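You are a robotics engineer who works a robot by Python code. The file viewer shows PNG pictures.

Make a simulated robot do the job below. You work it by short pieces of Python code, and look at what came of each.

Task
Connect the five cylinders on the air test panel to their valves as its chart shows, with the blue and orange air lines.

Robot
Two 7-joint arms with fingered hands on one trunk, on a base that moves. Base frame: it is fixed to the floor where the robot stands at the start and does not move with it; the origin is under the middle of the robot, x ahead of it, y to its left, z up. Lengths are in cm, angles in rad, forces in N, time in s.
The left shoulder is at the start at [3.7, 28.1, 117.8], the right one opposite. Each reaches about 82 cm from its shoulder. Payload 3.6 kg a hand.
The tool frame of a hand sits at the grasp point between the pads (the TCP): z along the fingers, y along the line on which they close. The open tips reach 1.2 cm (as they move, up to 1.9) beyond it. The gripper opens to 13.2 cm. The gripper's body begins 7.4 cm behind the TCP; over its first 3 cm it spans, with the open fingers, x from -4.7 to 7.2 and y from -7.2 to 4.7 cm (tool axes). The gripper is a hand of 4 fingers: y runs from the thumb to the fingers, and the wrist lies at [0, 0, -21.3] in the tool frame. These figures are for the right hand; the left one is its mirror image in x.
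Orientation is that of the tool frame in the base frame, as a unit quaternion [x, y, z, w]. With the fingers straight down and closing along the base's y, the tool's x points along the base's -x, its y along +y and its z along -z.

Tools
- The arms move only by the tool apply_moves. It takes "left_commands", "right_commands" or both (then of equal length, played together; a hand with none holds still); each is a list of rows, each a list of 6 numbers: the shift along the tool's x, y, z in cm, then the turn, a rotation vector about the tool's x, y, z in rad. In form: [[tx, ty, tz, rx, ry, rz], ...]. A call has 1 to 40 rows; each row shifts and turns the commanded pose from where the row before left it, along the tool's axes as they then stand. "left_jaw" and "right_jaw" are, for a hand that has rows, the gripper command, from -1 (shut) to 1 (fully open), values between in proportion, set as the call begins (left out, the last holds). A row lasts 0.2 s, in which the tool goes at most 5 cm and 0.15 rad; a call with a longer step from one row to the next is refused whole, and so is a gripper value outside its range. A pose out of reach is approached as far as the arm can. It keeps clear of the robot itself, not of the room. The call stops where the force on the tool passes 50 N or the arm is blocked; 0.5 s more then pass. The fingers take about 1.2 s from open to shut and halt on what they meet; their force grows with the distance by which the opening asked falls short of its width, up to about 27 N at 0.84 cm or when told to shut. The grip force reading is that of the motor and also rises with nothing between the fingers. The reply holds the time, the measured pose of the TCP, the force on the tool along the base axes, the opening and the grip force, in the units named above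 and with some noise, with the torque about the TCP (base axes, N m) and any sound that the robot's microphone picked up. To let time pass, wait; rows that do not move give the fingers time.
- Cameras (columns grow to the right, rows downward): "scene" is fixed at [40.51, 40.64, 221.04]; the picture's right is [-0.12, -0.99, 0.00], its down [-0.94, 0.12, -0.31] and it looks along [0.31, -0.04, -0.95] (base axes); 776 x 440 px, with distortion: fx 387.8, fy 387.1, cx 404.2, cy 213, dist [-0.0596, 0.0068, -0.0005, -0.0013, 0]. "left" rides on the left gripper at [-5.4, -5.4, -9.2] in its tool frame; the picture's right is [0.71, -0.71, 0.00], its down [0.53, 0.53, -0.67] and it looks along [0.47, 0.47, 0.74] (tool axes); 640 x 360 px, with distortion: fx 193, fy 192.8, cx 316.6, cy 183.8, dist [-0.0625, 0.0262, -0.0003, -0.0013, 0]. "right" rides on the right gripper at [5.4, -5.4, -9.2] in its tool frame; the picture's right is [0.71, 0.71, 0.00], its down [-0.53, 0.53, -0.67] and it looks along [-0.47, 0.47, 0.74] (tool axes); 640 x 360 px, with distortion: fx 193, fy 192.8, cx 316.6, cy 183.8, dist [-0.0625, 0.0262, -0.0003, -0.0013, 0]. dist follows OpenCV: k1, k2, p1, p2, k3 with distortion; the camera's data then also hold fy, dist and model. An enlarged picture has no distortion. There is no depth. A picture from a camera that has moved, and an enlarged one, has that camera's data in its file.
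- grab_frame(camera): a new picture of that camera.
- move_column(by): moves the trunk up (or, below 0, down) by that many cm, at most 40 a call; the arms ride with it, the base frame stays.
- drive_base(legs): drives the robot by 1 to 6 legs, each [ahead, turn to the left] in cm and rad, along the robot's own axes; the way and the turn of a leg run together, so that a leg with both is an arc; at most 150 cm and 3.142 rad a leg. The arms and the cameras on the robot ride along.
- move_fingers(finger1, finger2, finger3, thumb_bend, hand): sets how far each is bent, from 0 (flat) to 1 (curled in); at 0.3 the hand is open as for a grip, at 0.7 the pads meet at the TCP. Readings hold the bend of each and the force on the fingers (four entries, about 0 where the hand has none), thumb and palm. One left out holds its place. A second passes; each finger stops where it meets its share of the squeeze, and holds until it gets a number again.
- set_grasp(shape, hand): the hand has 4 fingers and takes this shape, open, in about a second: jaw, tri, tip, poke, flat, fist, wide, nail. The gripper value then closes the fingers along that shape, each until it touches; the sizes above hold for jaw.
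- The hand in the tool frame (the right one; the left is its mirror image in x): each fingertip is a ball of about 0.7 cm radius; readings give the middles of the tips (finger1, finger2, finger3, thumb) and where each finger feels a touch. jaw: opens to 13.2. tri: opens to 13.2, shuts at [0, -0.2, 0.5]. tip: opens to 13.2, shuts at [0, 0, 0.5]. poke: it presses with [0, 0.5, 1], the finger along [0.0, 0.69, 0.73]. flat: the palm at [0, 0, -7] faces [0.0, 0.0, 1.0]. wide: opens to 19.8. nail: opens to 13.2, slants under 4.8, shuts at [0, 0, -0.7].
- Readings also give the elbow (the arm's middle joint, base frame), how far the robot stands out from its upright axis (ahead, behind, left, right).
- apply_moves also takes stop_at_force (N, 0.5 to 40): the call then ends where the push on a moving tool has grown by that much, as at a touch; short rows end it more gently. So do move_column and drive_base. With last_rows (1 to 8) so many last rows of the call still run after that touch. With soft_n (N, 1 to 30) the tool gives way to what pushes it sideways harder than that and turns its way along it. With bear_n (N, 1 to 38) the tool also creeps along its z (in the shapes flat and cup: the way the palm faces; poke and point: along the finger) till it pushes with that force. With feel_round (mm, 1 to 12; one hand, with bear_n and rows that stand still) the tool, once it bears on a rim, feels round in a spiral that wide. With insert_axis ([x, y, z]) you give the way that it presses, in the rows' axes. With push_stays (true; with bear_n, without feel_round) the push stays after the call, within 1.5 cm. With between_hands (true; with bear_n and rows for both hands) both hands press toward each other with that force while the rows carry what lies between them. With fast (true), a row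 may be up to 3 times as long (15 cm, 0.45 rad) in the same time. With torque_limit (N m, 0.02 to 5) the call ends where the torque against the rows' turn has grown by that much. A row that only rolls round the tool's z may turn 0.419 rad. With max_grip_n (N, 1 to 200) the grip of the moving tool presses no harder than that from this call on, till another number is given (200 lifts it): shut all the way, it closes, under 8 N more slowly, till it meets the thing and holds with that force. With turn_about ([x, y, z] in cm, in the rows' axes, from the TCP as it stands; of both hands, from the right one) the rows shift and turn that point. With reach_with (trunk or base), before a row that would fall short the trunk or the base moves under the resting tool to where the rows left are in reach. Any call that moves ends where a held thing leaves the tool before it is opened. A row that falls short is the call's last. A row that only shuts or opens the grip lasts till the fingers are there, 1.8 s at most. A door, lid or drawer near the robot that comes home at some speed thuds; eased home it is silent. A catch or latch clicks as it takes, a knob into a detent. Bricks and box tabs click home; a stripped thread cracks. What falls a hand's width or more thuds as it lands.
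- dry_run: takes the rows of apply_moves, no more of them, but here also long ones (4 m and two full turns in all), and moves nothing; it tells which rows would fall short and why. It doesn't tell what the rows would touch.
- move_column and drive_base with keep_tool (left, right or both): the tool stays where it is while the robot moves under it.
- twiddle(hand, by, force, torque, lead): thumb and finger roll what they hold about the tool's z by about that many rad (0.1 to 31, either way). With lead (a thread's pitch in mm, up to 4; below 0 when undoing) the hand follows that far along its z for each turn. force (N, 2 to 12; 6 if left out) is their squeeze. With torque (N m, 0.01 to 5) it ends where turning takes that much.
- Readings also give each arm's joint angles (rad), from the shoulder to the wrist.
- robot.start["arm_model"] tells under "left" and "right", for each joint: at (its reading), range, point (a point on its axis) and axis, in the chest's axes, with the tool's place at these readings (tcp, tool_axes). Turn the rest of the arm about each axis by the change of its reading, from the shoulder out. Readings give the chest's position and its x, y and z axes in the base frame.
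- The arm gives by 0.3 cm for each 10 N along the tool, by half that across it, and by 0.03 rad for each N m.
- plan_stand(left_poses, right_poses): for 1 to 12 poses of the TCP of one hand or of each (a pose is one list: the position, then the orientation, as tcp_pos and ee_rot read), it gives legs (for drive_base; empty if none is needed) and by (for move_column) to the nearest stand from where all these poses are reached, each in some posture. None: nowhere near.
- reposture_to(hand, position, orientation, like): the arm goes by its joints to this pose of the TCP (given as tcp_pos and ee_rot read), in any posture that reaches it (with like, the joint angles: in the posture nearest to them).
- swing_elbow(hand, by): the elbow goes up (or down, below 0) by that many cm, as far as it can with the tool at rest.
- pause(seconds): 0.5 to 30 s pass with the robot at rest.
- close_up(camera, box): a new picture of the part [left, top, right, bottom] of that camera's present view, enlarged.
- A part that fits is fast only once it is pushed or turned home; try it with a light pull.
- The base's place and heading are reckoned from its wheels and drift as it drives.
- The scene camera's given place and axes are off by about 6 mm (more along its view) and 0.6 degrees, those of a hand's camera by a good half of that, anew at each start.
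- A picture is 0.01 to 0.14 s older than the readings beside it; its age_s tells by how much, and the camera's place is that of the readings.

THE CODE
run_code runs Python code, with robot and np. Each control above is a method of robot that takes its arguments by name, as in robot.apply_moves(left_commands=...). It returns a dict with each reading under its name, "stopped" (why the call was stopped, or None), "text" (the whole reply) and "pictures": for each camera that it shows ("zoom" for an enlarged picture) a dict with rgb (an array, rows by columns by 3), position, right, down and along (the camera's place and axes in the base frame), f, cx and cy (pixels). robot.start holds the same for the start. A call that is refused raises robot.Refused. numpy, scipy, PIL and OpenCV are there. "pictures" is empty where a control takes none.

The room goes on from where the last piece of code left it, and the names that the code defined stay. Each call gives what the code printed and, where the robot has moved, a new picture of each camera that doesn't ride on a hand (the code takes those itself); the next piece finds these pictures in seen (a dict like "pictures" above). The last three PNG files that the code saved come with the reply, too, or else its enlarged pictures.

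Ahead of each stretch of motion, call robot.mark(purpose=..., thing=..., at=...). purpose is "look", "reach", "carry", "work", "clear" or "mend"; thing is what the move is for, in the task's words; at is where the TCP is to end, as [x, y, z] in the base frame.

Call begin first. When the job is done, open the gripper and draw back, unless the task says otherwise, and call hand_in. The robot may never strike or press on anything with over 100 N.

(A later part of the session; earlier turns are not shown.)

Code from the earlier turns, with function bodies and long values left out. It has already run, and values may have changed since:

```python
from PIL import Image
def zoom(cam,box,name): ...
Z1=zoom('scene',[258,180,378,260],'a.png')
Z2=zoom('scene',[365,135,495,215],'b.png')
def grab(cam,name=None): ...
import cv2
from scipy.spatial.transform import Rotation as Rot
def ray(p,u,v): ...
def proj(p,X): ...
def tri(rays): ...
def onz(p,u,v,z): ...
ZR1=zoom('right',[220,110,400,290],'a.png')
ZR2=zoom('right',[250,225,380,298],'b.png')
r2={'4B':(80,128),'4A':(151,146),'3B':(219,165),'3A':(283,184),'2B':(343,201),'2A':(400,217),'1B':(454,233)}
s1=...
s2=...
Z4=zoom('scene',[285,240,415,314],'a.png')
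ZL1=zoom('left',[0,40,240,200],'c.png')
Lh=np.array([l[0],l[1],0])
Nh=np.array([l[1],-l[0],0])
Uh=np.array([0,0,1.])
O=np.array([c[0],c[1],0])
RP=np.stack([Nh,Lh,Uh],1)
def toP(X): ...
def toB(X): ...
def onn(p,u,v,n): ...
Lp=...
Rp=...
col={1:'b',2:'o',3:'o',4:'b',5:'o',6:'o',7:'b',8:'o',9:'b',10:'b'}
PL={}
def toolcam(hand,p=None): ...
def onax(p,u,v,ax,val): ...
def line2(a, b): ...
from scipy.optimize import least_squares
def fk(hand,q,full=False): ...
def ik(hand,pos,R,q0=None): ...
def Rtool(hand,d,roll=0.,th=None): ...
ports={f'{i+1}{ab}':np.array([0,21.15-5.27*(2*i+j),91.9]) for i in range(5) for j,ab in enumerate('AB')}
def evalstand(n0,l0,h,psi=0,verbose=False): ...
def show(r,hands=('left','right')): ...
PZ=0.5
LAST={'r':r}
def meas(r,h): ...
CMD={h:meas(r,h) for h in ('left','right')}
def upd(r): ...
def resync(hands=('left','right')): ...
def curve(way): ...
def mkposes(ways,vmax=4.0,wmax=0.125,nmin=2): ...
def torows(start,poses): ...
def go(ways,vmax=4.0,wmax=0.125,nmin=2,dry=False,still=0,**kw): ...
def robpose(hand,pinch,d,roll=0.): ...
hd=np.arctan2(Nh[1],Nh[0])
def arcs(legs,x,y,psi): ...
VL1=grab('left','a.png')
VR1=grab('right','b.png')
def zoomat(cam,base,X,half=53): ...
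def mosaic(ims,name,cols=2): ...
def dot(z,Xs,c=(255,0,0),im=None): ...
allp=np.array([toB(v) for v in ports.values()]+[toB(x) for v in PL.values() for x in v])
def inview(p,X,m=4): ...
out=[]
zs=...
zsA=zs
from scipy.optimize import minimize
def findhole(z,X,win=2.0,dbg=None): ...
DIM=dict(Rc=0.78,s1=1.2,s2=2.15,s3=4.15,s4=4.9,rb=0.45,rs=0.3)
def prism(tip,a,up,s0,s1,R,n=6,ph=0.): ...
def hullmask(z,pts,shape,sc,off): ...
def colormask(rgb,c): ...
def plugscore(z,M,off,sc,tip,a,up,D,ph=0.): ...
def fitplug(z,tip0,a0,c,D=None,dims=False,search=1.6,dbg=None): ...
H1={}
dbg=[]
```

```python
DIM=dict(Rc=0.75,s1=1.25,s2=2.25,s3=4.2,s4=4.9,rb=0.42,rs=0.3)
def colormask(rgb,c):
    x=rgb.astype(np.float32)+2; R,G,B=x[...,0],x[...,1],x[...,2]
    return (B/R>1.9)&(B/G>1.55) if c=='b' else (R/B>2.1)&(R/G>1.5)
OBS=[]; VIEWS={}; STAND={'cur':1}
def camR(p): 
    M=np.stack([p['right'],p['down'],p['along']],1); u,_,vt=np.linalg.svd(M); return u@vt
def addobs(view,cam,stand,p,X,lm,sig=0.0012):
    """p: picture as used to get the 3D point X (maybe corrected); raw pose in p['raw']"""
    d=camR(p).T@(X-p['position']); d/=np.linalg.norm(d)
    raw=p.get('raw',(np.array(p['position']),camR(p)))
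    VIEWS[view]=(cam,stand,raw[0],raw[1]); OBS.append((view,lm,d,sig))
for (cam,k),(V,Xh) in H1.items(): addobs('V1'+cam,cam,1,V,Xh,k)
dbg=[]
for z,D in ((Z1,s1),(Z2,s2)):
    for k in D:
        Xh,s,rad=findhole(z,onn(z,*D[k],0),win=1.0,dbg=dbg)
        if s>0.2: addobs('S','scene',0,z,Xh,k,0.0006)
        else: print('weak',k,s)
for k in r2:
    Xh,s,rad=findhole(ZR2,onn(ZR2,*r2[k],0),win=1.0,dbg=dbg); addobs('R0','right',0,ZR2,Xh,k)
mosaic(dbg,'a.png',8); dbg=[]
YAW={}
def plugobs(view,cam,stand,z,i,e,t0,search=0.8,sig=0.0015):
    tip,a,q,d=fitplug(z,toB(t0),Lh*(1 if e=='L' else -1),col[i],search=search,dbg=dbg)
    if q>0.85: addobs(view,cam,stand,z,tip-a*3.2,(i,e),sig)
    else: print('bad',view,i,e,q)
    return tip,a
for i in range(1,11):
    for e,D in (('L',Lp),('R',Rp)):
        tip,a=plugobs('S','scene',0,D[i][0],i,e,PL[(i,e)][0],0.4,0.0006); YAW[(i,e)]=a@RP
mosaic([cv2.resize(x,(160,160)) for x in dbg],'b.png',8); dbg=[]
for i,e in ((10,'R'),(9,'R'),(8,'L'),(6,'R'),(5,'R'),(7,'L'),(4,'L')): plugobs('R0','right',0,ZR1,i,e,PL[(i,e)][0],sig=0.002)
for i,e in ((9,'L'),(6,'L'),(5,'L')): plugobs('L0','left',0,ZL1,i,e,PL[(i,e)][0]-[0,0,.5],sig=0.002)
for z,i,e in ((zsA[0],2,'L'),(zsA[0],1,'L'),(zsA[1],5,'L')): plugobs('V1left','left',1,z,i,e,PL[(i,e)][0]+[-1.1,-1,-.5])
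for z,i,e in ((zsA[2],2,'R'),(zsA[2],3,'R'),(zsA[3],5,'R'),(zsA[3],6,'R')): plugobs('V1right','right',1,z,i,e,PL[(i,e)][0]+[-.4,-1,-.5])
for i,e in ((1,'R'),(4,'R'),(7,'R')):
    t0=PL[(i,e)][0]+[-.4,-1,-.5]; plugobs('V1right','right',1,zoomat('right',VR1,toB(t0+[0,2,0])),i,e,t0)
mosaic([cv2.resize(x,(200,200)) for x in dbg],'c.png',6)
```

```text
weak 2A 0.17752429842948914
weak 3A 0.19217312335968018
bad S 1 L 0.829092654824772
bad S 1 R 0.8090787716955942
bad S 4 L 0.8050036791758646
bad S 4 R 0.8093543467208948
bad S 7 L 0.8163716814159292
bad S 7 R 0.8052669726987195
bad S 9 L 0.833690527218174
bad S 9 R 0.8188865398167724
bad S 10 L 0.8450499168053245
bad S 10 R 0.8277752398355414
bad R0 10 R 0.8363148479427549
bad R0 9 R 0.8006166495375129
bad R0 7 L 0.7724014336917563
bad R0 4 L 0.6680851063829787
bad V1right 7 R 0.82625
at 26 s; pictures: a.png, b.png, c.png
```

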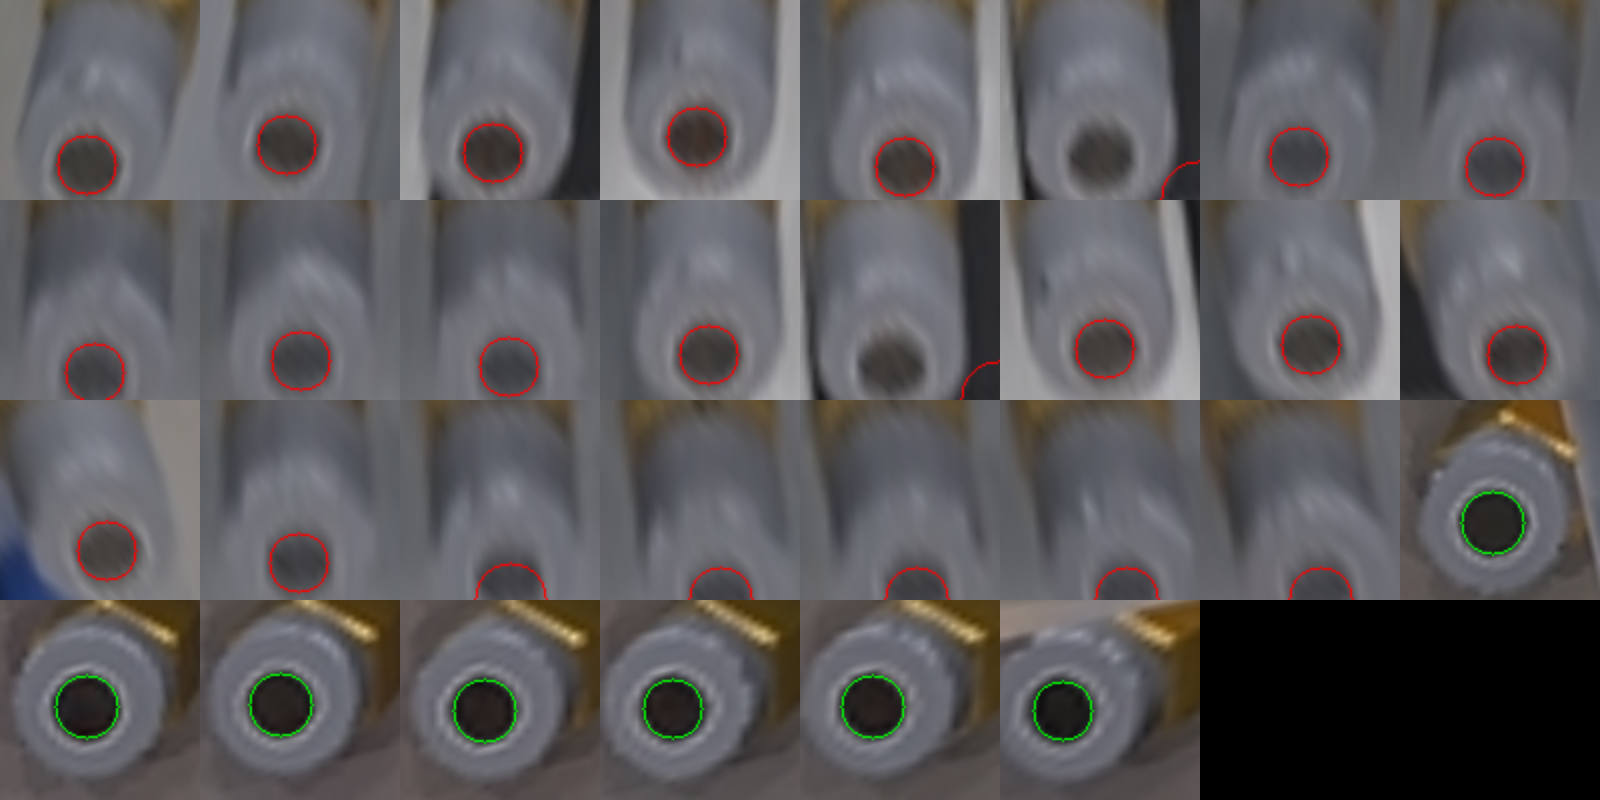

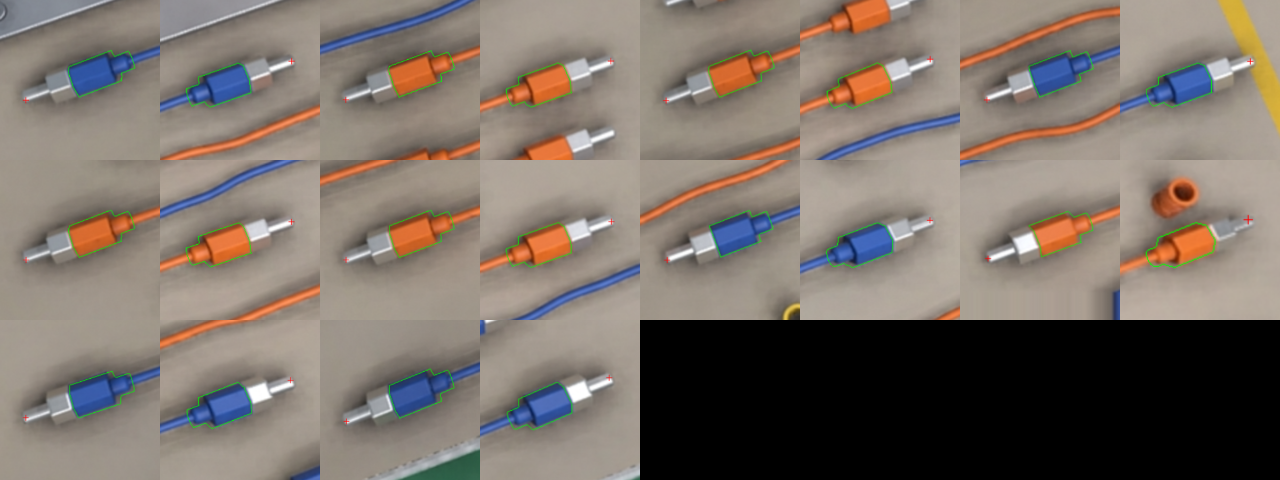

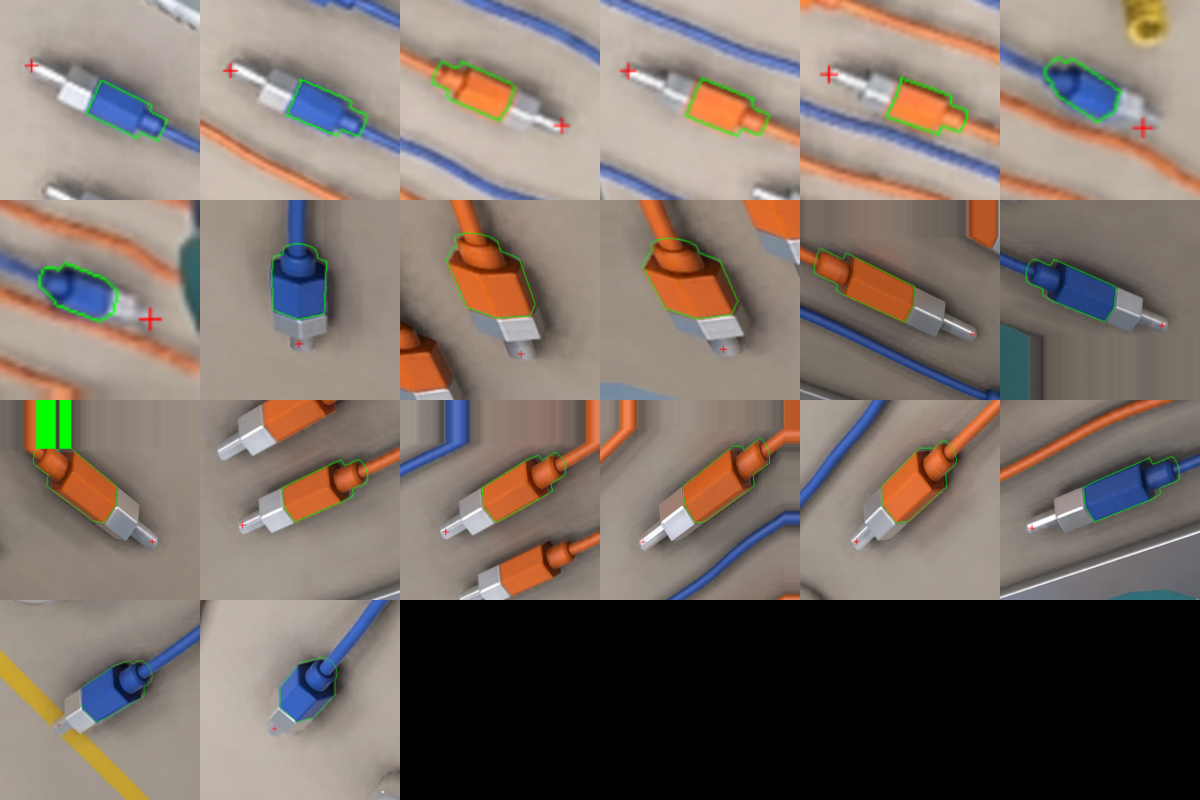

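```python
OBS=[o for o in OBS if not (o[0]=='S' and isinstance(o[1],str))]
dbg=[]
for z,D in ((Z1,s1),(Z2,s2)):
    for k in D:
        if k=='SPINDLE_IN': continue
        Xh,s,rad=findhole(z,onn(z,*D[k],0)-[0,0,0.7],win=0.9,dbg=dbg)
        if s>0.15: addobs('S','scene',0,z,Xh,k,0.0005)
mosaic([cv2.resize(x,(100,100)) for x in dbg],'a.png',11); dbg=[]
def plugobs(view,cam,stand,z,i,e,t0,search=0.8,sig=0.0015):
    tip,a,q,d=fitplug(z,toB(t0),Lh*(1 if e=='L' else -1),col[i],search=search,dbg=dbg)
    if q>0.78: addobs(view,cam,stand,z,tip-a*3.2,(i,e),sig)
    else: print('bad',view,i,e,q)
    return tip,a
for i in (1,4,7,9,10):
    for e,D in (('L',Lp),('R',Rp)): plugobs('S','scene',0,D[i][0],i,e,PL[(i,e)][0],0.4,0.0005)
for i,e in ((10,'R'),(9,'R')): plugobs('R0','right',0,ZR1,i,e,PL[(i,e)][0],sig=0.002)
PK=list(ports); GK=[(i,e) for i in range(1,11) for e in 'LR']; CAMS=['scene','left','right']
EST={}
def layout(v):
    sv,zv,sc_,gap,lc,zc,nc=v; P={}
    for i in range(5):
        for j,ab in enumerate('AB'): P[f'{i+1}{ab}']=np.array([0,sv*(4-2*i-j),zv])
    for i,nm in enumerate(['PRESS','LOADER','SPINDLE','PROBE','GRIPPER']):
        P[nm+'_OUT']=np.array([nc,lc+sc_*(2-i),zc]); P[nm+'_IN']=np.array([nc,lc+sc_*(2-i)-gap,zc])
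    return P
O0=O.copy(); HD0=hd; PL0={k:v[0].copy() for k,v in PL.items()}
def BA(verbose=True):
    global O,Nh,Lh,RP,ports
    stands=sorted({v[1] for v in VIEWS.values()}|{STAND['cur']}); vs=list(VIEWS)
    blocks={'lay':(np.array([5.27,91.5,14.3,6.15,1.85,104,0]),np.array([1,5,1,1,2,5,1.])),'zp':(np.array([85.2]),np.array([2.]))}
    for s in stands: blocks['st',s]=(np.array([O0[0],O0[1],HD0]),np.array([5,5,.1]))
    for c in CAMS: blocks['cam',c]=(np.zeros(6),np.array([.45,.45,.7,.008,.008,.008]) if c=='scene' else np.array([.25,.25,.35,.0045,.0045,.0045]))
    for v in vs:
        if VIEWS[v][0]!='scene': blocks['v',v]=(np.zeros(6),np.array([.1,.1,.1,.002,.002,.002]))
    for k in GK: blocks['g',k]=(PL0[k][:2]-[0,3.2*(1 if k[1]=='L' else -1)],np.array([3,3.]))
    for k in PK: blocks['p',k]=(np.zeros(2),np.array([.02,.02]))
    keys=list(blocks); idx={};n=0
    for k in keys: idx[k]=slice(n,n+len(blocks[k][0])); n+=len(blocks[k][0])
    x0=np.concatenate([blocks[k][0] for k in keys]); sg=np.concatenate([blocks[k][1] for k in keys])
    xi=np.concatenate([EST.get(k,blocks[k][0]) for k in keys])
    byv={v:[o for o in OBS if o[0]==v] for v in vs}
    def res(u,raw=False):
        x=x0+u*sg; g=lambda k:x[idx[k]]; P=layout(g('lay')); out=[]
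        for v in vs:
            if not byv[v]: continue
            cam,st,p,R=VIEWS[v]; c=g(('cam',cam)); p2=p+R@c[:3]; R2=R@Rot.from_rotvec(c[3:]).as_matrix()
            if cam!='scene': w=g(('v',v)); p2=p2+w[:3]; R2=Rot.from_rotvec(w[3:]).as_matrix()@R2
            s=g(('st',st)); cs,sn=np.cos(s[2]),np.sin(s[2]); Rs=np.array([[cs,-sn,0],[sn,cs,0],[0,0,1]])
            X=np.array([P[o[1]]+np.r_[0,g(('p',o[1]))] if isinstance(o[1],str) else np.r_[g(('g',o[1])),g('zp')] for o in byv[v]])
            d=(X@Rs.T+[s[0],s[1],0]-p2)@R2; L=np.linalg.norm(d,axis=1,keepdims=True); e=d/L-np.array([o[2] for o in byv[v]])
            out.append(e*L if raw else e/np.sqrt(np.array([o[3] for o in byv[v]])[:,None]**2+(0.02/L)**2))
        return out if raw else np.r_[np.concatenate(out).ravel(),u]
    s=least_squares(res,(xi-x0)/sg,method='lm',max_nfev=4000); x=x0+s.x*sg
    sd=np.sqrt(np.diag(np.linalg.inv(s.jac.T@s.jac)))*sg
    for k in keys: EST[k]=x[idx[k]]
    st=EST['st',STAND['cur']]; O=np.array([st[0],st[1],0]); Nh=np.array([np.cos(st[2]),np.sin(st[2]),0]); Lh=np.array([-Nh[1],Nh[0],0]); RP=np.stack([Nh,Lh,Uh],1)
    ports={k:v+np.r_[0,EST['p',k]] for k,v in layout(EST['lay']).items()}
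    if verbose:
        with np.printoptions(precision=3):
            for k in ['lay','zp']+[('st',s_) for s_ in stands]+[('cam',c) for c in CAMS]: print(k,EST[k],'+-',sd[idx[k]])
        for v,e in zip([v for v in vs if byv[v]],res(s.x,True)):
            m=np.linalg.norm(e,axis=1); print(v,len(m),'rms %.3f max %.3f'%(np.sqrt((m**2).mean()),m.max()),byv[v][int(m.argmax())][1],EST.get(('v',v),np.zeros(3))[:3])
BA()
def plugP(k): return np.r_[EST['g',k],EST['zp']]
for k in GK: print(k,plugP(k),np.degrees(np.arctan2(YAW[k][0],abs(YAW[k][1]))).round(1))
```

```text
lay [  5.266  91.928  14.155   6.207   1.999 104.471  -0.02 ] +- [0.026 0.252 0.069 0.05  0.042 0.207 0.063]
zp [85.509] +- [0.288]
('st', 0) [84.118 45.557  0.23 ] +- [0.319 0.3   0.004]
('st', 1) [83.376 44.727  0.227] +- [0.248 0.211 0.004]
('cam', 'scene') [-0.049  0.141  0.157  0.001  0.003 -0.007] +- [0.356 0.404 0.457 0.003 0.003 0.003]
('cam', 'left') [-0.148  0.053  0.115 -0.001 -0.001  0.   ] +- [0.193 0.188 0.24  0.004 0.004 0.003]
('cam', 'right') [-0.148 -0.116 -0.041  0.001 -0.    -0.003] +- [0.196 0.194 0.22  0.003 0.003 0.003]
V1left 6 rms 0.014 max 0.026 1A [0.02 0.02 0.  ]
V1right 8 rms 0.016 max 0.026 4B [-0.02 -0.02  0.02]
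S 41 rms 0.119 max 0.618 GRIPPER_OUT [0. 0. 0.]
R0 12 rms 0.029 max 0.044 (8, 'L') [-0.01 -0.01 -0.02]
L0 3 rms 0.038 max 0.051 (9, 'L') [0.02 0.01 0.  ]
(1, 'L') [-5.46 29.07 85.51] -2.0
(1, 'R') [ -5.33 -23.93  85.51] 0.2
(2, 'L') [-7.91 22.78 85.51] -1.1
(2, 'R') [ -7.88 -30.31  85.51] 0.3
(3, 'L') [-12.03  23.96  85.51] -2.1
(3, 'R') [-11.02 -29.05  85.51] 2.9
(4, 'L') [-13.73  12.91  85.51] -1.5
(4, 'R') [-13.74 -40.14  85.51] 0.5
(5, 'L') [-15.84  28.47  85.51] -1.4
(5, 'R') [-16.18 -24.56  85.51] -0.9
(6, 'L') [-19.52  22.77  85.51] -1.0
(6, 'R') [-19.56 -30.27  85.51] -0.3
(7, 'L') [-21.99   2.76  85.51] -1.4
(7, 'R') [-21.91 -50.37  85.51] 0.9
(8, 'L') [-26.17 -22.08  85.51] 0.1
(8, 'R') [-26.2  -75.23  85.51] 1.6
(9, 'L') [-28.74  25.07  85.51] 1.6
(9, 'R') [-29.74 -27.88  85.51] 1.0
(10, 'L') [-35.44  22.88  85.51] -1.5
(10, 'R') [-34.41 -30.11  85.51] 3.0
at 26 s; pictures: a.png
```

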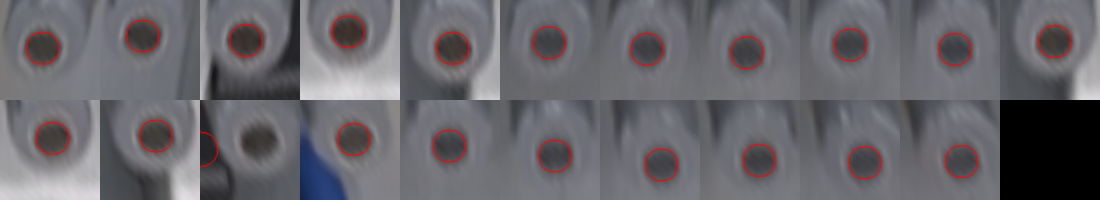

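```python
OBS=[o for o in OBS if not (o[0]=='S' and o[1]=='GRIPPER_OUT')]
BA()
def corr(p,cam,view=None):
    q=dict(p); R=camR(p); c=EST['cam',cam]; q['raw']=(np.array(p['position']),R)
    pos=p['position']+R@c[:3]; R2=R@Rot.from_rotvec(c[3:]).as_matrix()
    if view is not None and ('v',view) in EST: w=EST['v',view]; pos=pos+w[:3]; R2=Rot.from_rotvec(w[3:]).as_matrix()@R2
    if cam=='scene':
        a=EST['st',0]; b=EST['st',STAND['cur']]; Rz=Rot.from_euler('z',b[2]-a[2]).as_matrix()
        pos=Rz@(pos-[a[0],a[1],0])+[b[0],b[1],0]; R2=Rz@R2
    q['position']=pos; q['right'],q['down'],q['along']=R2.T; return q
def cgrab(cam,name=None): return corr(grab(cam,name),cam)
def czoom(cam,V,X,half=53): return corr(zoomat(cam,V,X,half),cam)
SP=3.6
def tipmid(h):
    t=np.array(LAST['r'][h+'_fingertips']); return (t[1]+t[3])/2
def poseP(h,pinch,d,roll=0.,th=None,pt=None):
    R=RP@Rtool(h,d,roll,th); pt=np.array([0,0,PZ]) if pt is None else pt
    return (toB(pinch)-R@pt,R)
E={'left':'L','right':'R'}; SG={'left':1,'right':-1}
def pickpose(h,i,off=(0,0,0)):
    d=np.array([0,SG[h],0.]); p=plugP((i,E[h]))-d*(SP-3.2)
    return poseP(h,p+np.array([off[0],-SG[h]*off[1],off[2]]),d,pt=np.array([0,tipmid(h)[1],PZ]))
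ways={h:[pickpose(h,1,(-1.5,5,5.5))] for h in E}
go(ways,dry=True)
go({h:[pickpose(h,1)] for h in E},dry=True)
```

```text
lay [  5.266  91.89   14.258   6.03    1.823 104.439  -0.003] +- [0.026 0.252 0.07  0.052 0.044 0.207 0.064]
zp [85.468] +- [0.289]
('st', 0) [84.035 45.59   0.23 ] +- [0.319 0.3   0.004]
('st', 1) [83.423 44.847  0.226] +- [0.248 0.212 0.004]
('cam', 'scene') [ 0.108  0.022  0.157 -0.     0.002 -0.006] +- [0.356 0.405 0.457 0.003 0.003 0.003]
('cam', 'left') [-0.16   0.066  0.164 -0.003  0.     0.001] +- [0.193 0.188 0.241 0.004 0.004 0.003]
('cam', 'right') [-0.108 -0.123 -0.042  0.002  0.001 -0.001] +- [0.196 0.195 0.22  0.003 0.003 0.003]
V1left 6 rms 0.013 max 0.026 1A [ 0.01  0.02 -0.01]
V1right 8 rms 0.010 max 0.017 (4, 'R') [-0.01 -0.02  0.  ]
S 40 rms 0.019 max 0.047 1B [0. 0. 0.]
R0 12 rms 0.026 max 0.047 (10, 'R') [-0.02 -0.01 -0.01]
L0 3 rms 0.032 max 0.045 (9, 'L') [0.02 0.01 0.01]
7 rows; every row is in reach
left fingertips at the last pose, as now bent (base frame): [[71.8, 63.0, 92.7], [73.0, 66.8, 91.0], [71.0, 66.4, 94.8], [69.5, 65.8, 91.3]]
right fingertips at the last pose, as now bent (base frame): [[80.1, 28.5, 92.7], [82.7, 25.7, 90.9], [80.8, 25.3, 94.7], [79.1, 25.0, 91.1]]
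9 rows; every row is in reach
left fingertips at the last pose, as now bent (base frame): [[72.1, 68.3, 87.2], [73.3, 72.0, 85.5], [71.3, 71.6, 89.3], [69.8, 71.0, 85.7]]
right fingertips at the last pose, as now bent (base frame): [[82.6, 23.9, 87.2], [85.3, 21.2, 85.4], [83.4, 20.7, 89.2], [81.7, 20.4, 85.6]]
at 26 s; pictures: scene
```

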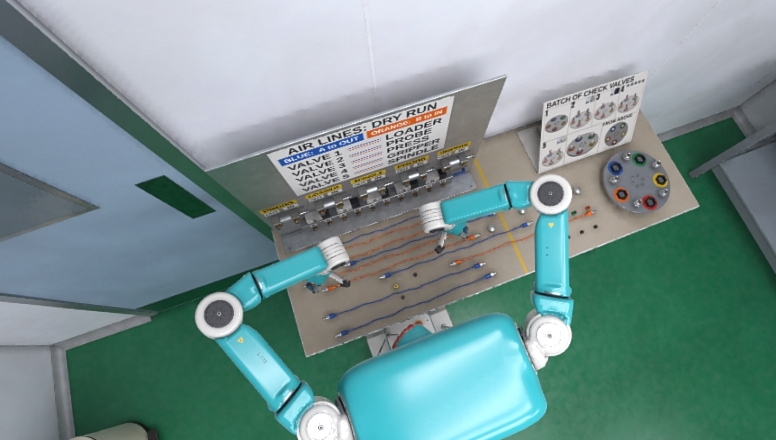

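```python
robot.mark(purpose='reach',thing='blue air line nearest the panel, both plugs',at=list(pickpose('right',1)[0]))
r=go(ways,vmax=3.2); show(r)
VN=[2]
def survey(plugs=(),portlist=None,cams=('left','right'),dbgname='c.png',win=1.0,save=True):
    dbg=[]; Vs={}
    for cam in cams:
        V=cgrab(cam); Vs[cam]=V; view=f'V{VN[0]}{cam}'; V['view']=view
        for k in (portlist if portlist is not None else ports):
            X=toB(ports[k]); w=V['position']-X
            if k in DONE or not inview(V,X,5) or -w@Nh<0.25*np.linalg.norm(w): continue
            z=czoom(cam,V,X); d=[]; Xh,s,rad=findhole(z,X,win=win,dbg=d)
            if s>0.55 and np.linalg.norm(Xh-X)<win*0.7: addobs(view,cam,STAND['cur'],z,Xh,k); dbg+=d; print(cam,k,toP(Xh)-ports[k],round(s,2))
        for k in plugs:
            a0=Lh*(1 if k[1]=='L' else -1); X=toB(plugP(k))
            if not inview(V,X,12) or np.linalg.norm(X-V['position'])>45: continue
            z=czoom(cam,V,X,53 if np.linalg.norm(X-V['position'])>17 else 75); d=[]
            tip,a,q,_=fitplug(z,X+a0*3.2,a0,col[k[0]],search=0.4,dbg=d)
            if q>0.88: addobs(view,cam,STAND['cur'],z,tip-a*3.2,k); dbg+=[cv2.resize(d[0],(200,200))]; print(cam,k,toP(tip-a*3.2)-plugP(k),a@RP,round(q,2))
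    VN[0]+=1
    if dbg and save: mosaic(dbg,dbgname,6)
    return Vs
DONE=set()
Vs=survey([k for k in GK if k[0]<=6])
mosaic([Vs['left']['rgb'],Vs['right']['rgb']],'a.png')
```

```text
t 27.8 stopped None
left P [-7.41 23.4  91.43] F [-0.2  0.1 -1.2] T [-0.02, -0.01, 0.02] q [ 1.44  0.46 -1.77  1.23  1.41 -1.53  1.09]
   tips [[-2.04, 0.0, -2.7], [-0.05, 2.0, 0.59], [2.05, 0.03, -2.67], [-0.06, -1.54, 0.22]] bend [0.76, 0.62, 0.76, 0.63] ff [0.1, 0.0, 0.1, 0.0, 0.1, 0.0] w 2.34
right P [ -6.94 -18.23  91.34] F [ 0.7 -0.1  0.1] T [-0.04, 0.0, 0.02] q [ 1.46  0.38 -1.78  1.15  1.44 -1.54  1.1 ]
   tips [[1.88, 0.02, -2.73], [0.07, 1.97, 0.52], [-1.88, -0.01, -2.63], [-0.02, -1.75, 0.37]] bend [0.77, 0.62, 0.77, 0.63] ff [0.1, 0.1, 0.1, 0.0, 0.0, 0.0] w 2.4
["left joints allow a turn about the tool's z of: [4.014, -1.92]", "right joints allow a turn about the tool's z of: [1.92, -4.014]"]
left 1B [ 0.    0.25 -0.05] 0.6
left (1, 'L') [-0.12  0.08  0.  ] [0.01 1.   0.  ] 0.88
left (2, 'L') [-0.09  0.14  0.  ] [-0.02  1.    0.  ] 0.9
left (3, 'L') [-0.09  0.16  0.  ] [-0.03  1.    0.  ] 0.9
left (5, 'L') [-0.06  0.09  0.  ] [0.01 1.   0.  ] 0.9
right 5B [0.   0.03 0.15] 0.7
right (3, 'R') [ 0.05 -0.22  0.  ] [ 0.02 -1.    0.  ] 0.93
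right (5, 'R') [-0.01 -0.11  0.  ] [-0.01 -1.    0.  ] 0.93
right (6, 'R') [-0.07 -0.17  0.  ] [-0.02 -1.    0.  ] 0.94
at 28 s; pictures: scene, c.png, a.png
```

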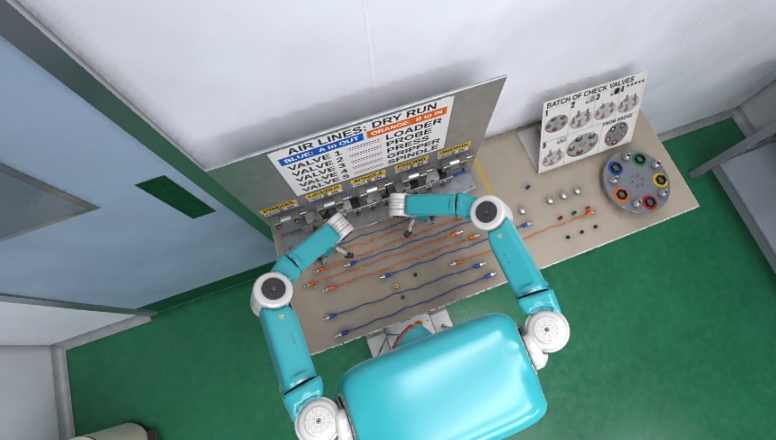

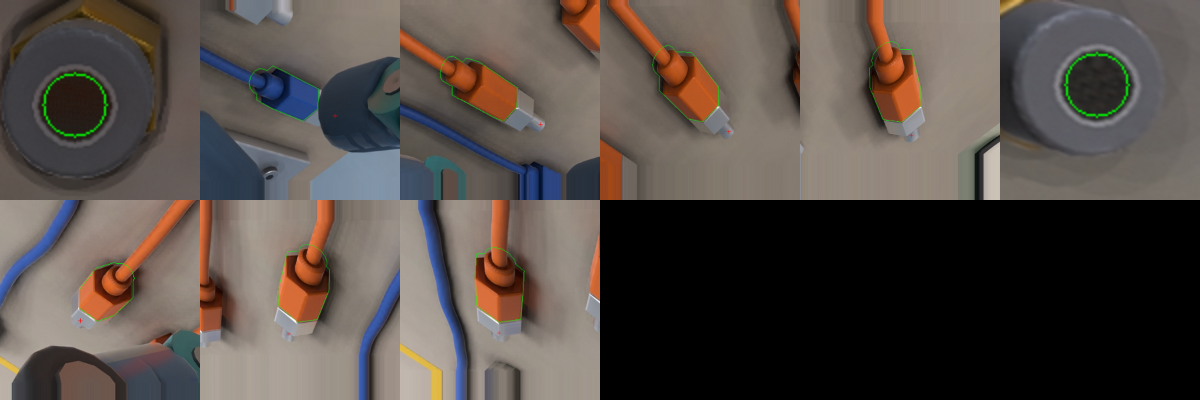

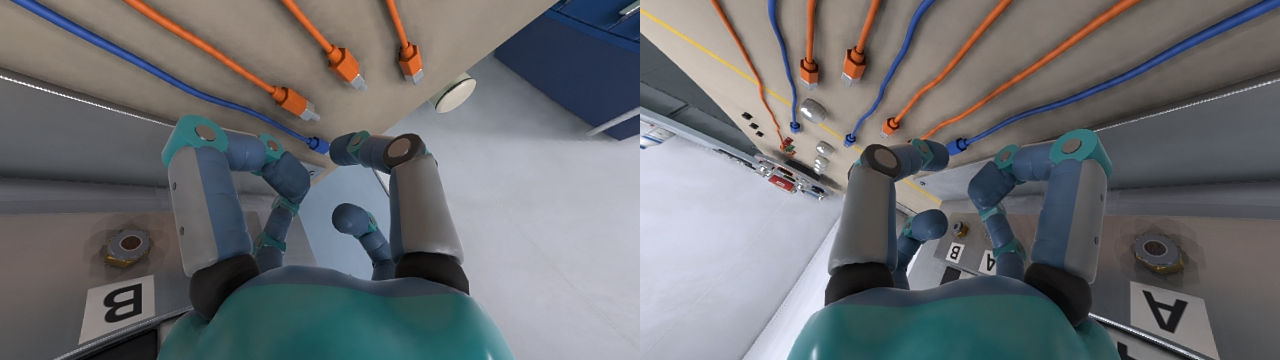

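```python
BA()
ims=[]
for h in E:
    z=corr(zoom(h,[260,125,380,240],'x.png'),h)
    # camera pose in tool frame with mount correction
    T=toolcam(h); R=camR(T); c=EST['cam',h]; zt_=dict(z); zt_['position']=T['position']+R@c[:3]; zt_['right'],zt_['down'],zt_['along']=(R@Rot.from_rotvec(c[3:]).as_matrix()).T
    im=z['rgb'].copy()
    for t in np.array(r[h+'_fingertips']):
        w=t-zt_['position']; w/=np.linalg.norm(w); e1=np.cross(w,[0,0,1.]); e1/=np.linalg.norm(e1); e2=np.cross(w,e1)
        an=np.linspace(0,2*np.pi,40); uv=proj(zt_,t+0.7*(np.outer(np.cos(an),e1)+np.outer(np.sin(an),e2)))
        cv2.polylines(im,[uv.astype(np.int32)],True,(255,255,0),1)
    ims.append(im)
mosaic(ims,'a.png')
import os; os.remove('x.png')
print(plugP((1,'L')),plugP((1,'R')))
```

```text
lay [  5.261  91.971  14.244   6.02    1.808 104.49    0.008] +- [0.019 0.189 0.053 0.049 0.042 0.178 0.061]
zp [85.514] +- [0.203]
('st', 0) [83.921 45.567  0.229] +- [0.264 0.267 0.003]
('st', 1) [83.341 44.943  0.227] +- [0.209 0.193 0.004]
('cam', 'scene') [ 0.184  0.056  0.196 -0.001  0.002 -0.006] +- [0.349 0.399 0.37  0.003 0.003 0.003]
('cam', 'left') [-0.185  0.129  0.093 -0.003  0.003  0.001] +- [0.187 0.175 0.222 0.003 0.003 0.003]
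('cam', 'right') [-0.078 -0.153 -0.119  0.002  0.002 -0.001] +- [0.19  0.181 0.206 0.002 0.003 0.002]
V1left 6 rms 0.016 max 0.033 1A [-0.02  0.08 -0.02]
V1right 8 rms 0.012 max 0.019 (1, 'R') [-0.02 -0.    0.04]
S 40 rms 0.019 max 0.042 5A [0. 0. 0.]
R0 12 rms 0.025 max 0.045 (10, 'R') [-0.01  0.   -0.  ]
L0 3 rms 0.026 max 0.037 (9, 'L') [0.01 0.01 0.01]
V2left 5 rms 0.006 max 0.010 1B [ 0.04 -0.07  0.02]
V2right 4 rms 0.008 max 0.013 (3, 'R') [-0.01 -0.01 -0.05]
[-5.43 29.08 85.51] [ -5.31 -23.91  85.51]
at 28 s; pictures: a.png
```

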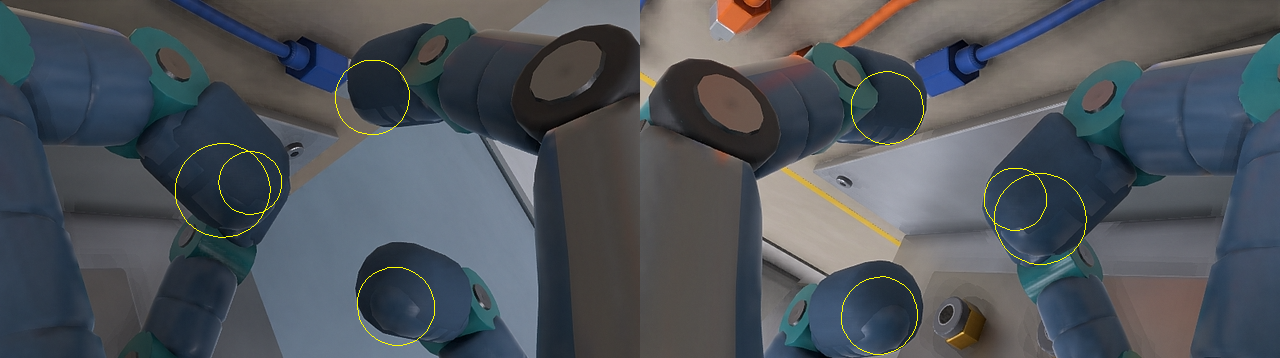

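```python
def pickpose(h,i,off=(0,0,0),yc=0.08):
    d=np.array([0,SG[h],0.]); p=plugP((i,E[h]))-d*(SP-3.2)
    return poseP(h,p+np.array([off[0],-SG[h]*off[1],off[2]]),d,pt=np.array([0,yc,PZ]))
def pinchP(h,r=None):
    p,R=meas(r or LAST['r'],h); return toP(p+R@np.array([0,0.08,PZ]))
r=go({h:[pickpose(h,1,(-0.4,2.3,2.4)),pickpose(h,1,(0,1.1,1.3)),pickpose(h,1,(0,0,0.5))] for h in E},vmax=1.6,stop_at_force=6); show(r)
print([pinchP(h) for h in E])
zs=[corr(zoom(h,[240,110,400,240],'a.png'),h) for h in E]
mosaic([dot(z,[toB(plugP((1,E[h]))+[0,SG[h]*s,0]) for s in (3.2,0.95,0,-1,-1.7)]) for z,h in zip(zs,E)],'a.png')
```

```text
t 31.1 stopped None
left P [-5.59 28.47 86.46] F [ 0.4 -0.7  0. ] T [-0.01, -0.01, 0.0] q [ 1.33  0.48 -1.79  1.08  1.34 -1.42  0.97]
   tips [[-2.04, 0.0, -2.7], [-0.05, 2.0, 0.59], [2.05, 0.03, -2.67], [-0.06, -1.54, 0.22]] bend [0.76, 0.62, 0.76, 0.63] ff [0.0, 0.0, 0.0, 0.1, 0.1, 0.0] w 2.34
right P [ -5.36 -23.26  86.38] F [ 0.7 -0.1  0.3] T [-0.01, -0.02, -0.02] q [ 1.35  0.4  -1.81  1.02  1.37 -1.44  0.99]
   tips [[1.88, 0.02, -2.73], [0.07, 1.97, 0.52], [-1.88, -0.01, -2.63], [-0.02, -1.75, 0.37]] bend [0.77, 0.62, 0.77, 0.63] ff [0.0, 0.0, 0.1, 0.0, 0.0, 0.0] w 2.4
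["left joints allow a turn about the tool's z of: [3.84, -2.094]", "right joints allow a turn about the tool's z of: [2.094, -4.014]"]
[array([-5.51, 28.72, 86.03]), array([ -5.28, -23.52,  85.95])]
at 31 s; pictures: scene, a.png
```

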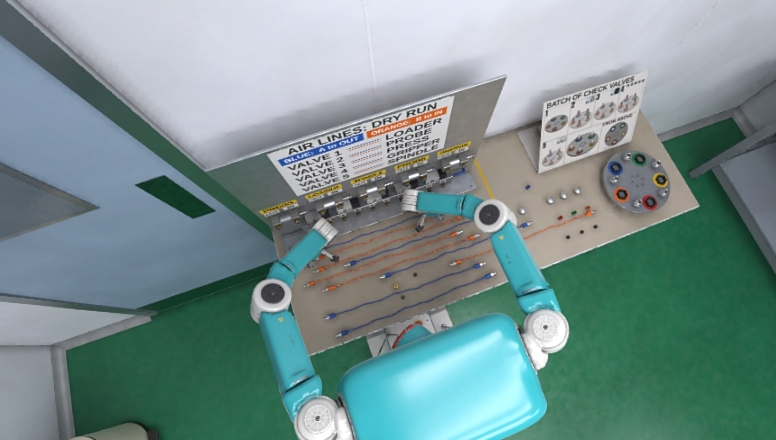

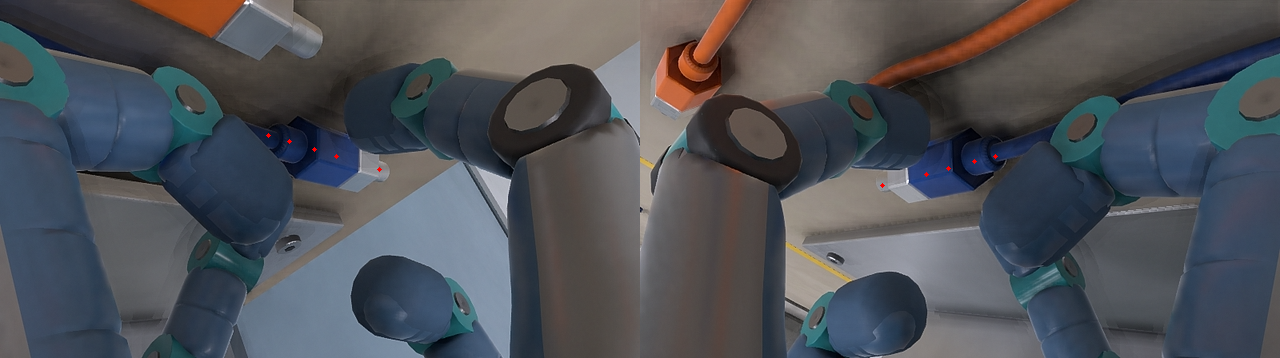

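```python
def shift(h,dP): return (CMD[h][0]+RP@np.array(dP,float),CMD[h][1])
def lin(moves,n,**kw):
    rows={h:[[float(x) for x in np.r_[CMD[h][1].T@(RP@np.array(d,float))/n,0,0,0]]]*n for h,d in moves.items()}
    r=upd(robot.apply_moves(**{h+'_commands':rows[h] for h in rows},**kw))
    for h,d in moves.items(): CMD[h]=meas(r,h) if r['stopped'] else shift(h,d)
    return r
r=lin({h:(0,0,-0.9) for h in E},9,stop_at_force=2.5); show(r); print([pinchP(h) for h in E])
```

```text
t 32.6 stopped stopped in row 5 (right hand): the force on the tool changed by as much as was asked; the commanded pose now lies on the row's line, as far along as the tool got
left P [-5.65 28.41 86.25] F [-0.2 -0.5  0.6] T [-0.03, 0.01, -0.02] q [ 1.33  0.47 -1.79  1.07  1.33 -1.42  0.97]
   tips [[-2.04, 0.0, -2.7], [-0.05, 2.0, 0.59], [2.05, 0.03, -2.67], [-0.06, -1.54, 0.22]] bend [0.76, 0.62, 0.76, 0.63] ff [0.0, 0.6, 0.1, 0.0, 0.0, 0.1] w 2.34
right P [ -5.24 -23.23  86.29] F [0.5 1.3 3.5] T [0.03, -0.06, 0.02] q [ 1.35  0.4  -1.81  1.02  1.37 -1.43  1.  ]
   tips [[1.88, 0.02, -2.73], [0.01, 1.9, 0.66], [-1.88, -0.01, -2.63], [-0.02, -1.75, 0.37]] bend [0.77, 0.62, 0.77, 0.63] ff [0.1, 3.1, 0.0, 0.1, 0.0, 0.1] w 2.4
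["left joints allow a turn about the tool's z of: [3.84, -2.094]", "right joints allow a turn about the tool's z of: [2.094, -4.014]", "stopped in row 5 (right hand): the force on the tool changed by as much as was asked; the commanded pose now lies on the row's line, as far along as the tool got"]
[array([-5.57, 28.66, 85.82]), array([ -5.16, -23.49,  85.86])]
at 33 s; pictures: scene
```

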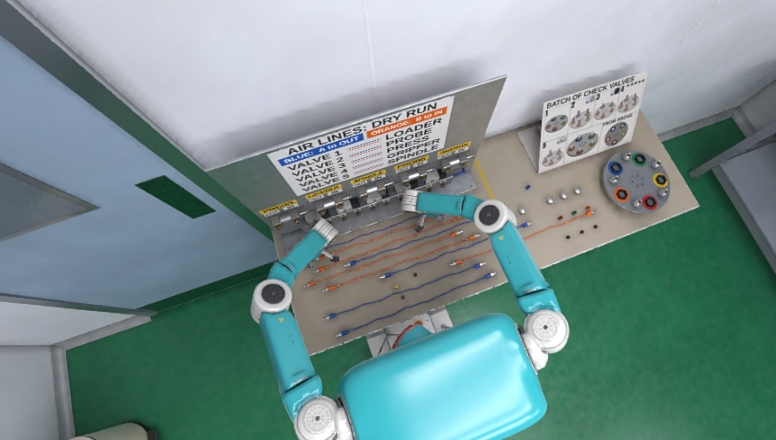

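```python
robot.mark(purpose='reach',thing='blue air line, pinch both plugs',at=list(CMD['right'][0]))
r=upd(robot.move_fingers(finger2=0.72,thumb_bend=0.72,hand='right')); show(r,['right'])
r=upd(robot.move_fingers(finger2=0.72,thumb_bend=0.72,hand='left')); show(r); print(r['text'])
zs=[corr(zoom(h,[260,125,380,215],'a.png'),h) for h in E]
mosaic([dot(z,[toB(plugP((1,E[h]))+[0,SG[h]*s,0]) for s in (3.2,0.95,0,-1,-1.7)]) for z,h in zip(zs,E)],'a.png')
```

```text
t 34.0 stopped None
right P [ -5.47 -23.21  86.51] F [-2.3  0.3  7.7] T [0.01, -0.11, 0.0] q [ 1.35  0.4  -1.81  1.02  1.37 -1.44  1.  ]
   tips [[1.88, 0.02, -2.73], [0.08, 1.98, 0.8], [-1.88, -0.01, -2.63], [0.0, 0.05, 0.04]] bend [0.77, 0.61, 0.77, 0.72] ff [0.0, 14.2, 0.0, 0.0, 7.5, 0.1] w 1.79
t 35.1 stopped None
left P [-5.76 28.34 86.61] F [-3.  -0.7  8.5] T [0.07, -0.09, 0.0] q [ 1.33  0.47 -1.79  1.08  1.33 -1.42  0.98]
   tips [[-2.04, 0.0, -2.7], [-0.02, 1.8, 0.96], [2.05, 0.03, -2.67], [0.05, -0.2, 0.11]] bend [0.76, 0.61, 0.76, 0.72] ff [0.0, 17.2, 0.1, 0.1, 9.5, 0.0] w 1.92
right P [ -5.43 -23.19  86.63] F [-3.6  0.2  7.8] T [-0.02, -0.13, 0.0] q [ 1.35  0.4  -1.81  1.02  1.37 -1.44  1.  ]
   tips [[1.88, 0.02, -2.73], [0.03, 2.23, 0.86], [-1.88, -0.01, -2.63], [-0.02, 0.36, -0.25]] bend [0.77, 0.6, 0.77, 0.76] ff [0.0, 18.1, 0.0, 0.1, 10.9, 0.0] w 1.69
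clock: 35.1
left_tcp_pos: [71.35, 71.26, 86.61]
left_ee_rot: [0.601, 0.754, 0.167, -0.207]
left_contact_force: [-3.0, -0.7, 8.5]
left_mean force: [-0.24, -0.99, 4.54]
left_wrist_torque: [0.07, -0.09, 0.0]
left_grip_width: 1.92
left_grip_force: 13.0
left_shape: fingers
left_bend: [0.76, 0.61, 0.76, 0.72]
left_finger forces: [0.0, 17.2, 0.1, 0.1, 9.5, 0.0]
left_fingertips: [[-2.04, 0.0, -2.7], [-0.02, 1.8, 0.96], [2.05, 0.03, -2.67], [0.05, -0.2, 0.11]]
left_touch: [-, [-0.2, 1.63, 1.36], -, [0.17, -0.05, 0.67]]
left_joint angles: [1.333, 0.473, -1.791, 1.079, 1.332, -1.424, 0.979]
left_elbow: [52.54, 72.45, 120.27]
right_tcp_pos: [83.27, 21.13, 86.63]
right_ee_rot: [0.599, 0.755, -0.166, 0.211]
right_contact_force: [-3.6, 0.2, 7.8]
right_mean force: [-3.14, 0.59, 7.33]
right_wrist_torque: [-0.02, -0.13, 0.0]
right_grip_width: 1.69
right_grip_force: 14.4
right_shape: fingers
right_bend: [0.77, 0.6, 0.77, 0.76]
right_finger forces: [0.0, 18.1, 0.0, 0.1, 10.9, 0.0]
right_fingertips: [[1.88, 0.02, -2.73], [0.03, 2.23, 0.86], [-1.88, -0.01, -2.63], [-0.02, 0.36, -0.25]]
right_touch: [-, [0.22, 1.97, 1.04], -, [-0.22, 0.49, 0.54]]
right_joint angles: [1.351, 0.396, -1.812, 1.023, 1.37, -1.435, 1.002]
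right_elbow: [67.02, 11.23, 120.5]
trunk travel left (down, up): [-53.6, 13.9]
robot x, y, heading: [27.05, 32.49, 0.231]
stands out: [57.5, 26.0, 40.5, 38.1]
chest position: [26.72, 32.69, 125.9]
chest axes: [[0.9732, 0.2298, -0.0044], [-0.2298, 0.9732, 0.0001], [0.0043, 0.0009, 1.0]]
at 35 s; pictures: scene, a.png
```

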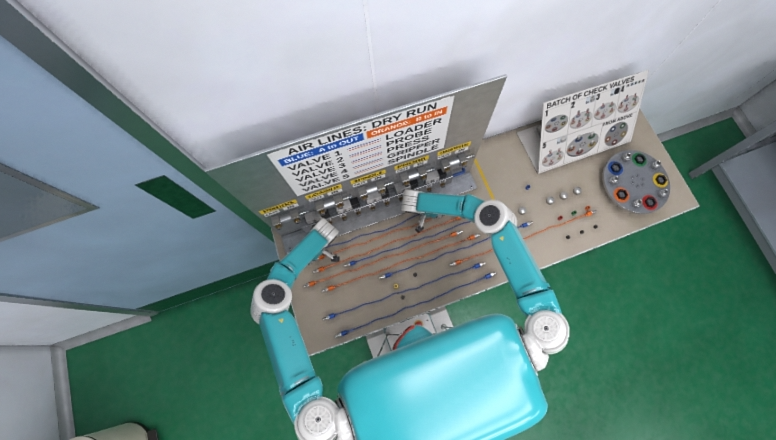

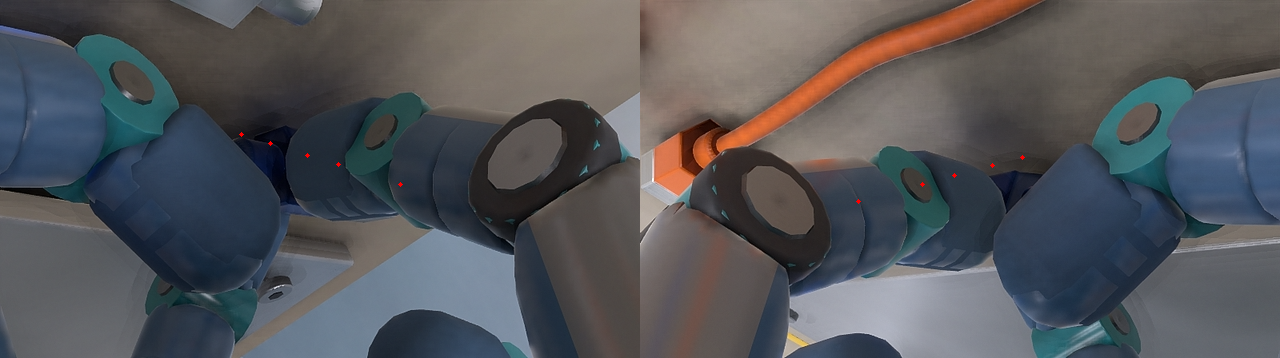

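```python
robot.mark(purpose='mend',thing='blue air line, pinch both plugs anew',at=list(CMD['right'][0]+[0,0,0.4]))
r=upd(robot.move_fingers(finger2=0.62,thumb_bend=0.62,hand='right')); show(r,['right'])
r=upd(robot.move_fingers(finger2=0.62,thumb_bend=0.62,hand='left')); show(r)
r=lin({h:(0,0,0.4) for h in E},2); show(r); print([pinchP(h) for h in E])
zs=[corr(zoom(h,[260,125,380,215],'a.png'),h) for h in E]
mosaic([dot(z,[toB(plugP((1,E[h]))+[0,SG[h]*s,0]) for s in (3.2,0.95,0,-1,-1.7)]) for z,h in zip(zs,E)],'a.png')
```

```text
t 37.1 stopped None
right P [ -5.4  -23.28  86.34] F [-1.3 -0.9  1.1] T [-0.01, -0.05, -0.03] q [ 1.35  0.39 -1.81  1.    1.37 -1.43  0.99]
   tips [[1.88, 0.02, -2.73], [0.03, 2.08, 0.47], [-1.88, -0.01, -2.63], [-0.02, -1.74, 0.41]] bend [0.77, 0.61, 0.77, 0.63] ff [0.0, 2.5, 0.0, 0.1, 0.1, 0.0] w 2.59
t 38.4 stopped None
left P [-5.62 28.27 86.32] F [ 0.4 -0.1 -0.2] T [0.03, 0.01, -0.02] q [ 1.33  0.47 -1.79  1.07  1.33 -1.42  0.97]
   tips [[-2.04, 0.0, -2.7], [0.04, 2.11, 0.4], [2.05, 0.03, -2.67], [0.02, -1.94, 0.39]] bend [0.76, 0.62, 0.76, 0.63] ff [0.0, 0.0, 0.0, 0.0, 0.1, 0.0] w 2.68
right P [ -5.16 -23.02  86.08] F [-0.4  1.3  0.6] T [-0.01, -0.01, -0.01] q [ 1.35  0.39 -1.81  1.    1.37 -1.43  0.99]
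   tips [[1.88, 0.02, -2.73], [0.01, 1.98, 0.38], [-1.88, -0.01, -2.63], [-0.02, -1.74, 0.41]] bend [0.77, 0.63, 0.77, 0.63] ff [0.0, 0.8, 0.1, 0.0, 0.7, 0.0] w 2.59
t 40.1 stopped None
left P [-5.62 28.28 86.62] F [0.1 0.2 1. ] T [0.01, 0.03, 0.01] q [ 1.33  0.48 -1.79  1.09  1.33 -1.43  0.98]
   tips [[-2.04, 0.0, -2.7], [-0.07, 1.99, 0.44], [2.05, 0.03, -2.67], [0.02, -1.65, 0.09]] bend [0.76, 0.62, 0.76, 0.63] ff [0.0, 0.0, 0.1, 0.1, 0.0, 0.0] w 2.39
right P [ -5.38 -23.3   86.58] F [0.1 0.2 0.1] T [0.0, -0.01, -0.01] q [ 1.35  0.4  -1.81  1.03  1.37 -1.44  1.  ]
   tips [[1.88, 0.02, -2.73], [0.0, 1.97, 0.51], [-1.88, -0.01, -2.63], [-0.09, -1.62, 0.33]] bend [0.77, 0.62, 0.77, 0.63] ff [0.0, 0.0, 0.0, 0.1, 0.0, 0.0] w 2.42
["left joints allow a turn about the tool's z of: [3.84, -2.094]", "right joints allow a turn about the tool's z of: [2.094, -4.014]"]
[array([-5.54, 28.53, 86.19]), array([ -5.3 , -23.56,  86.15])]
at 40 s; pictures: scene, a.png
```

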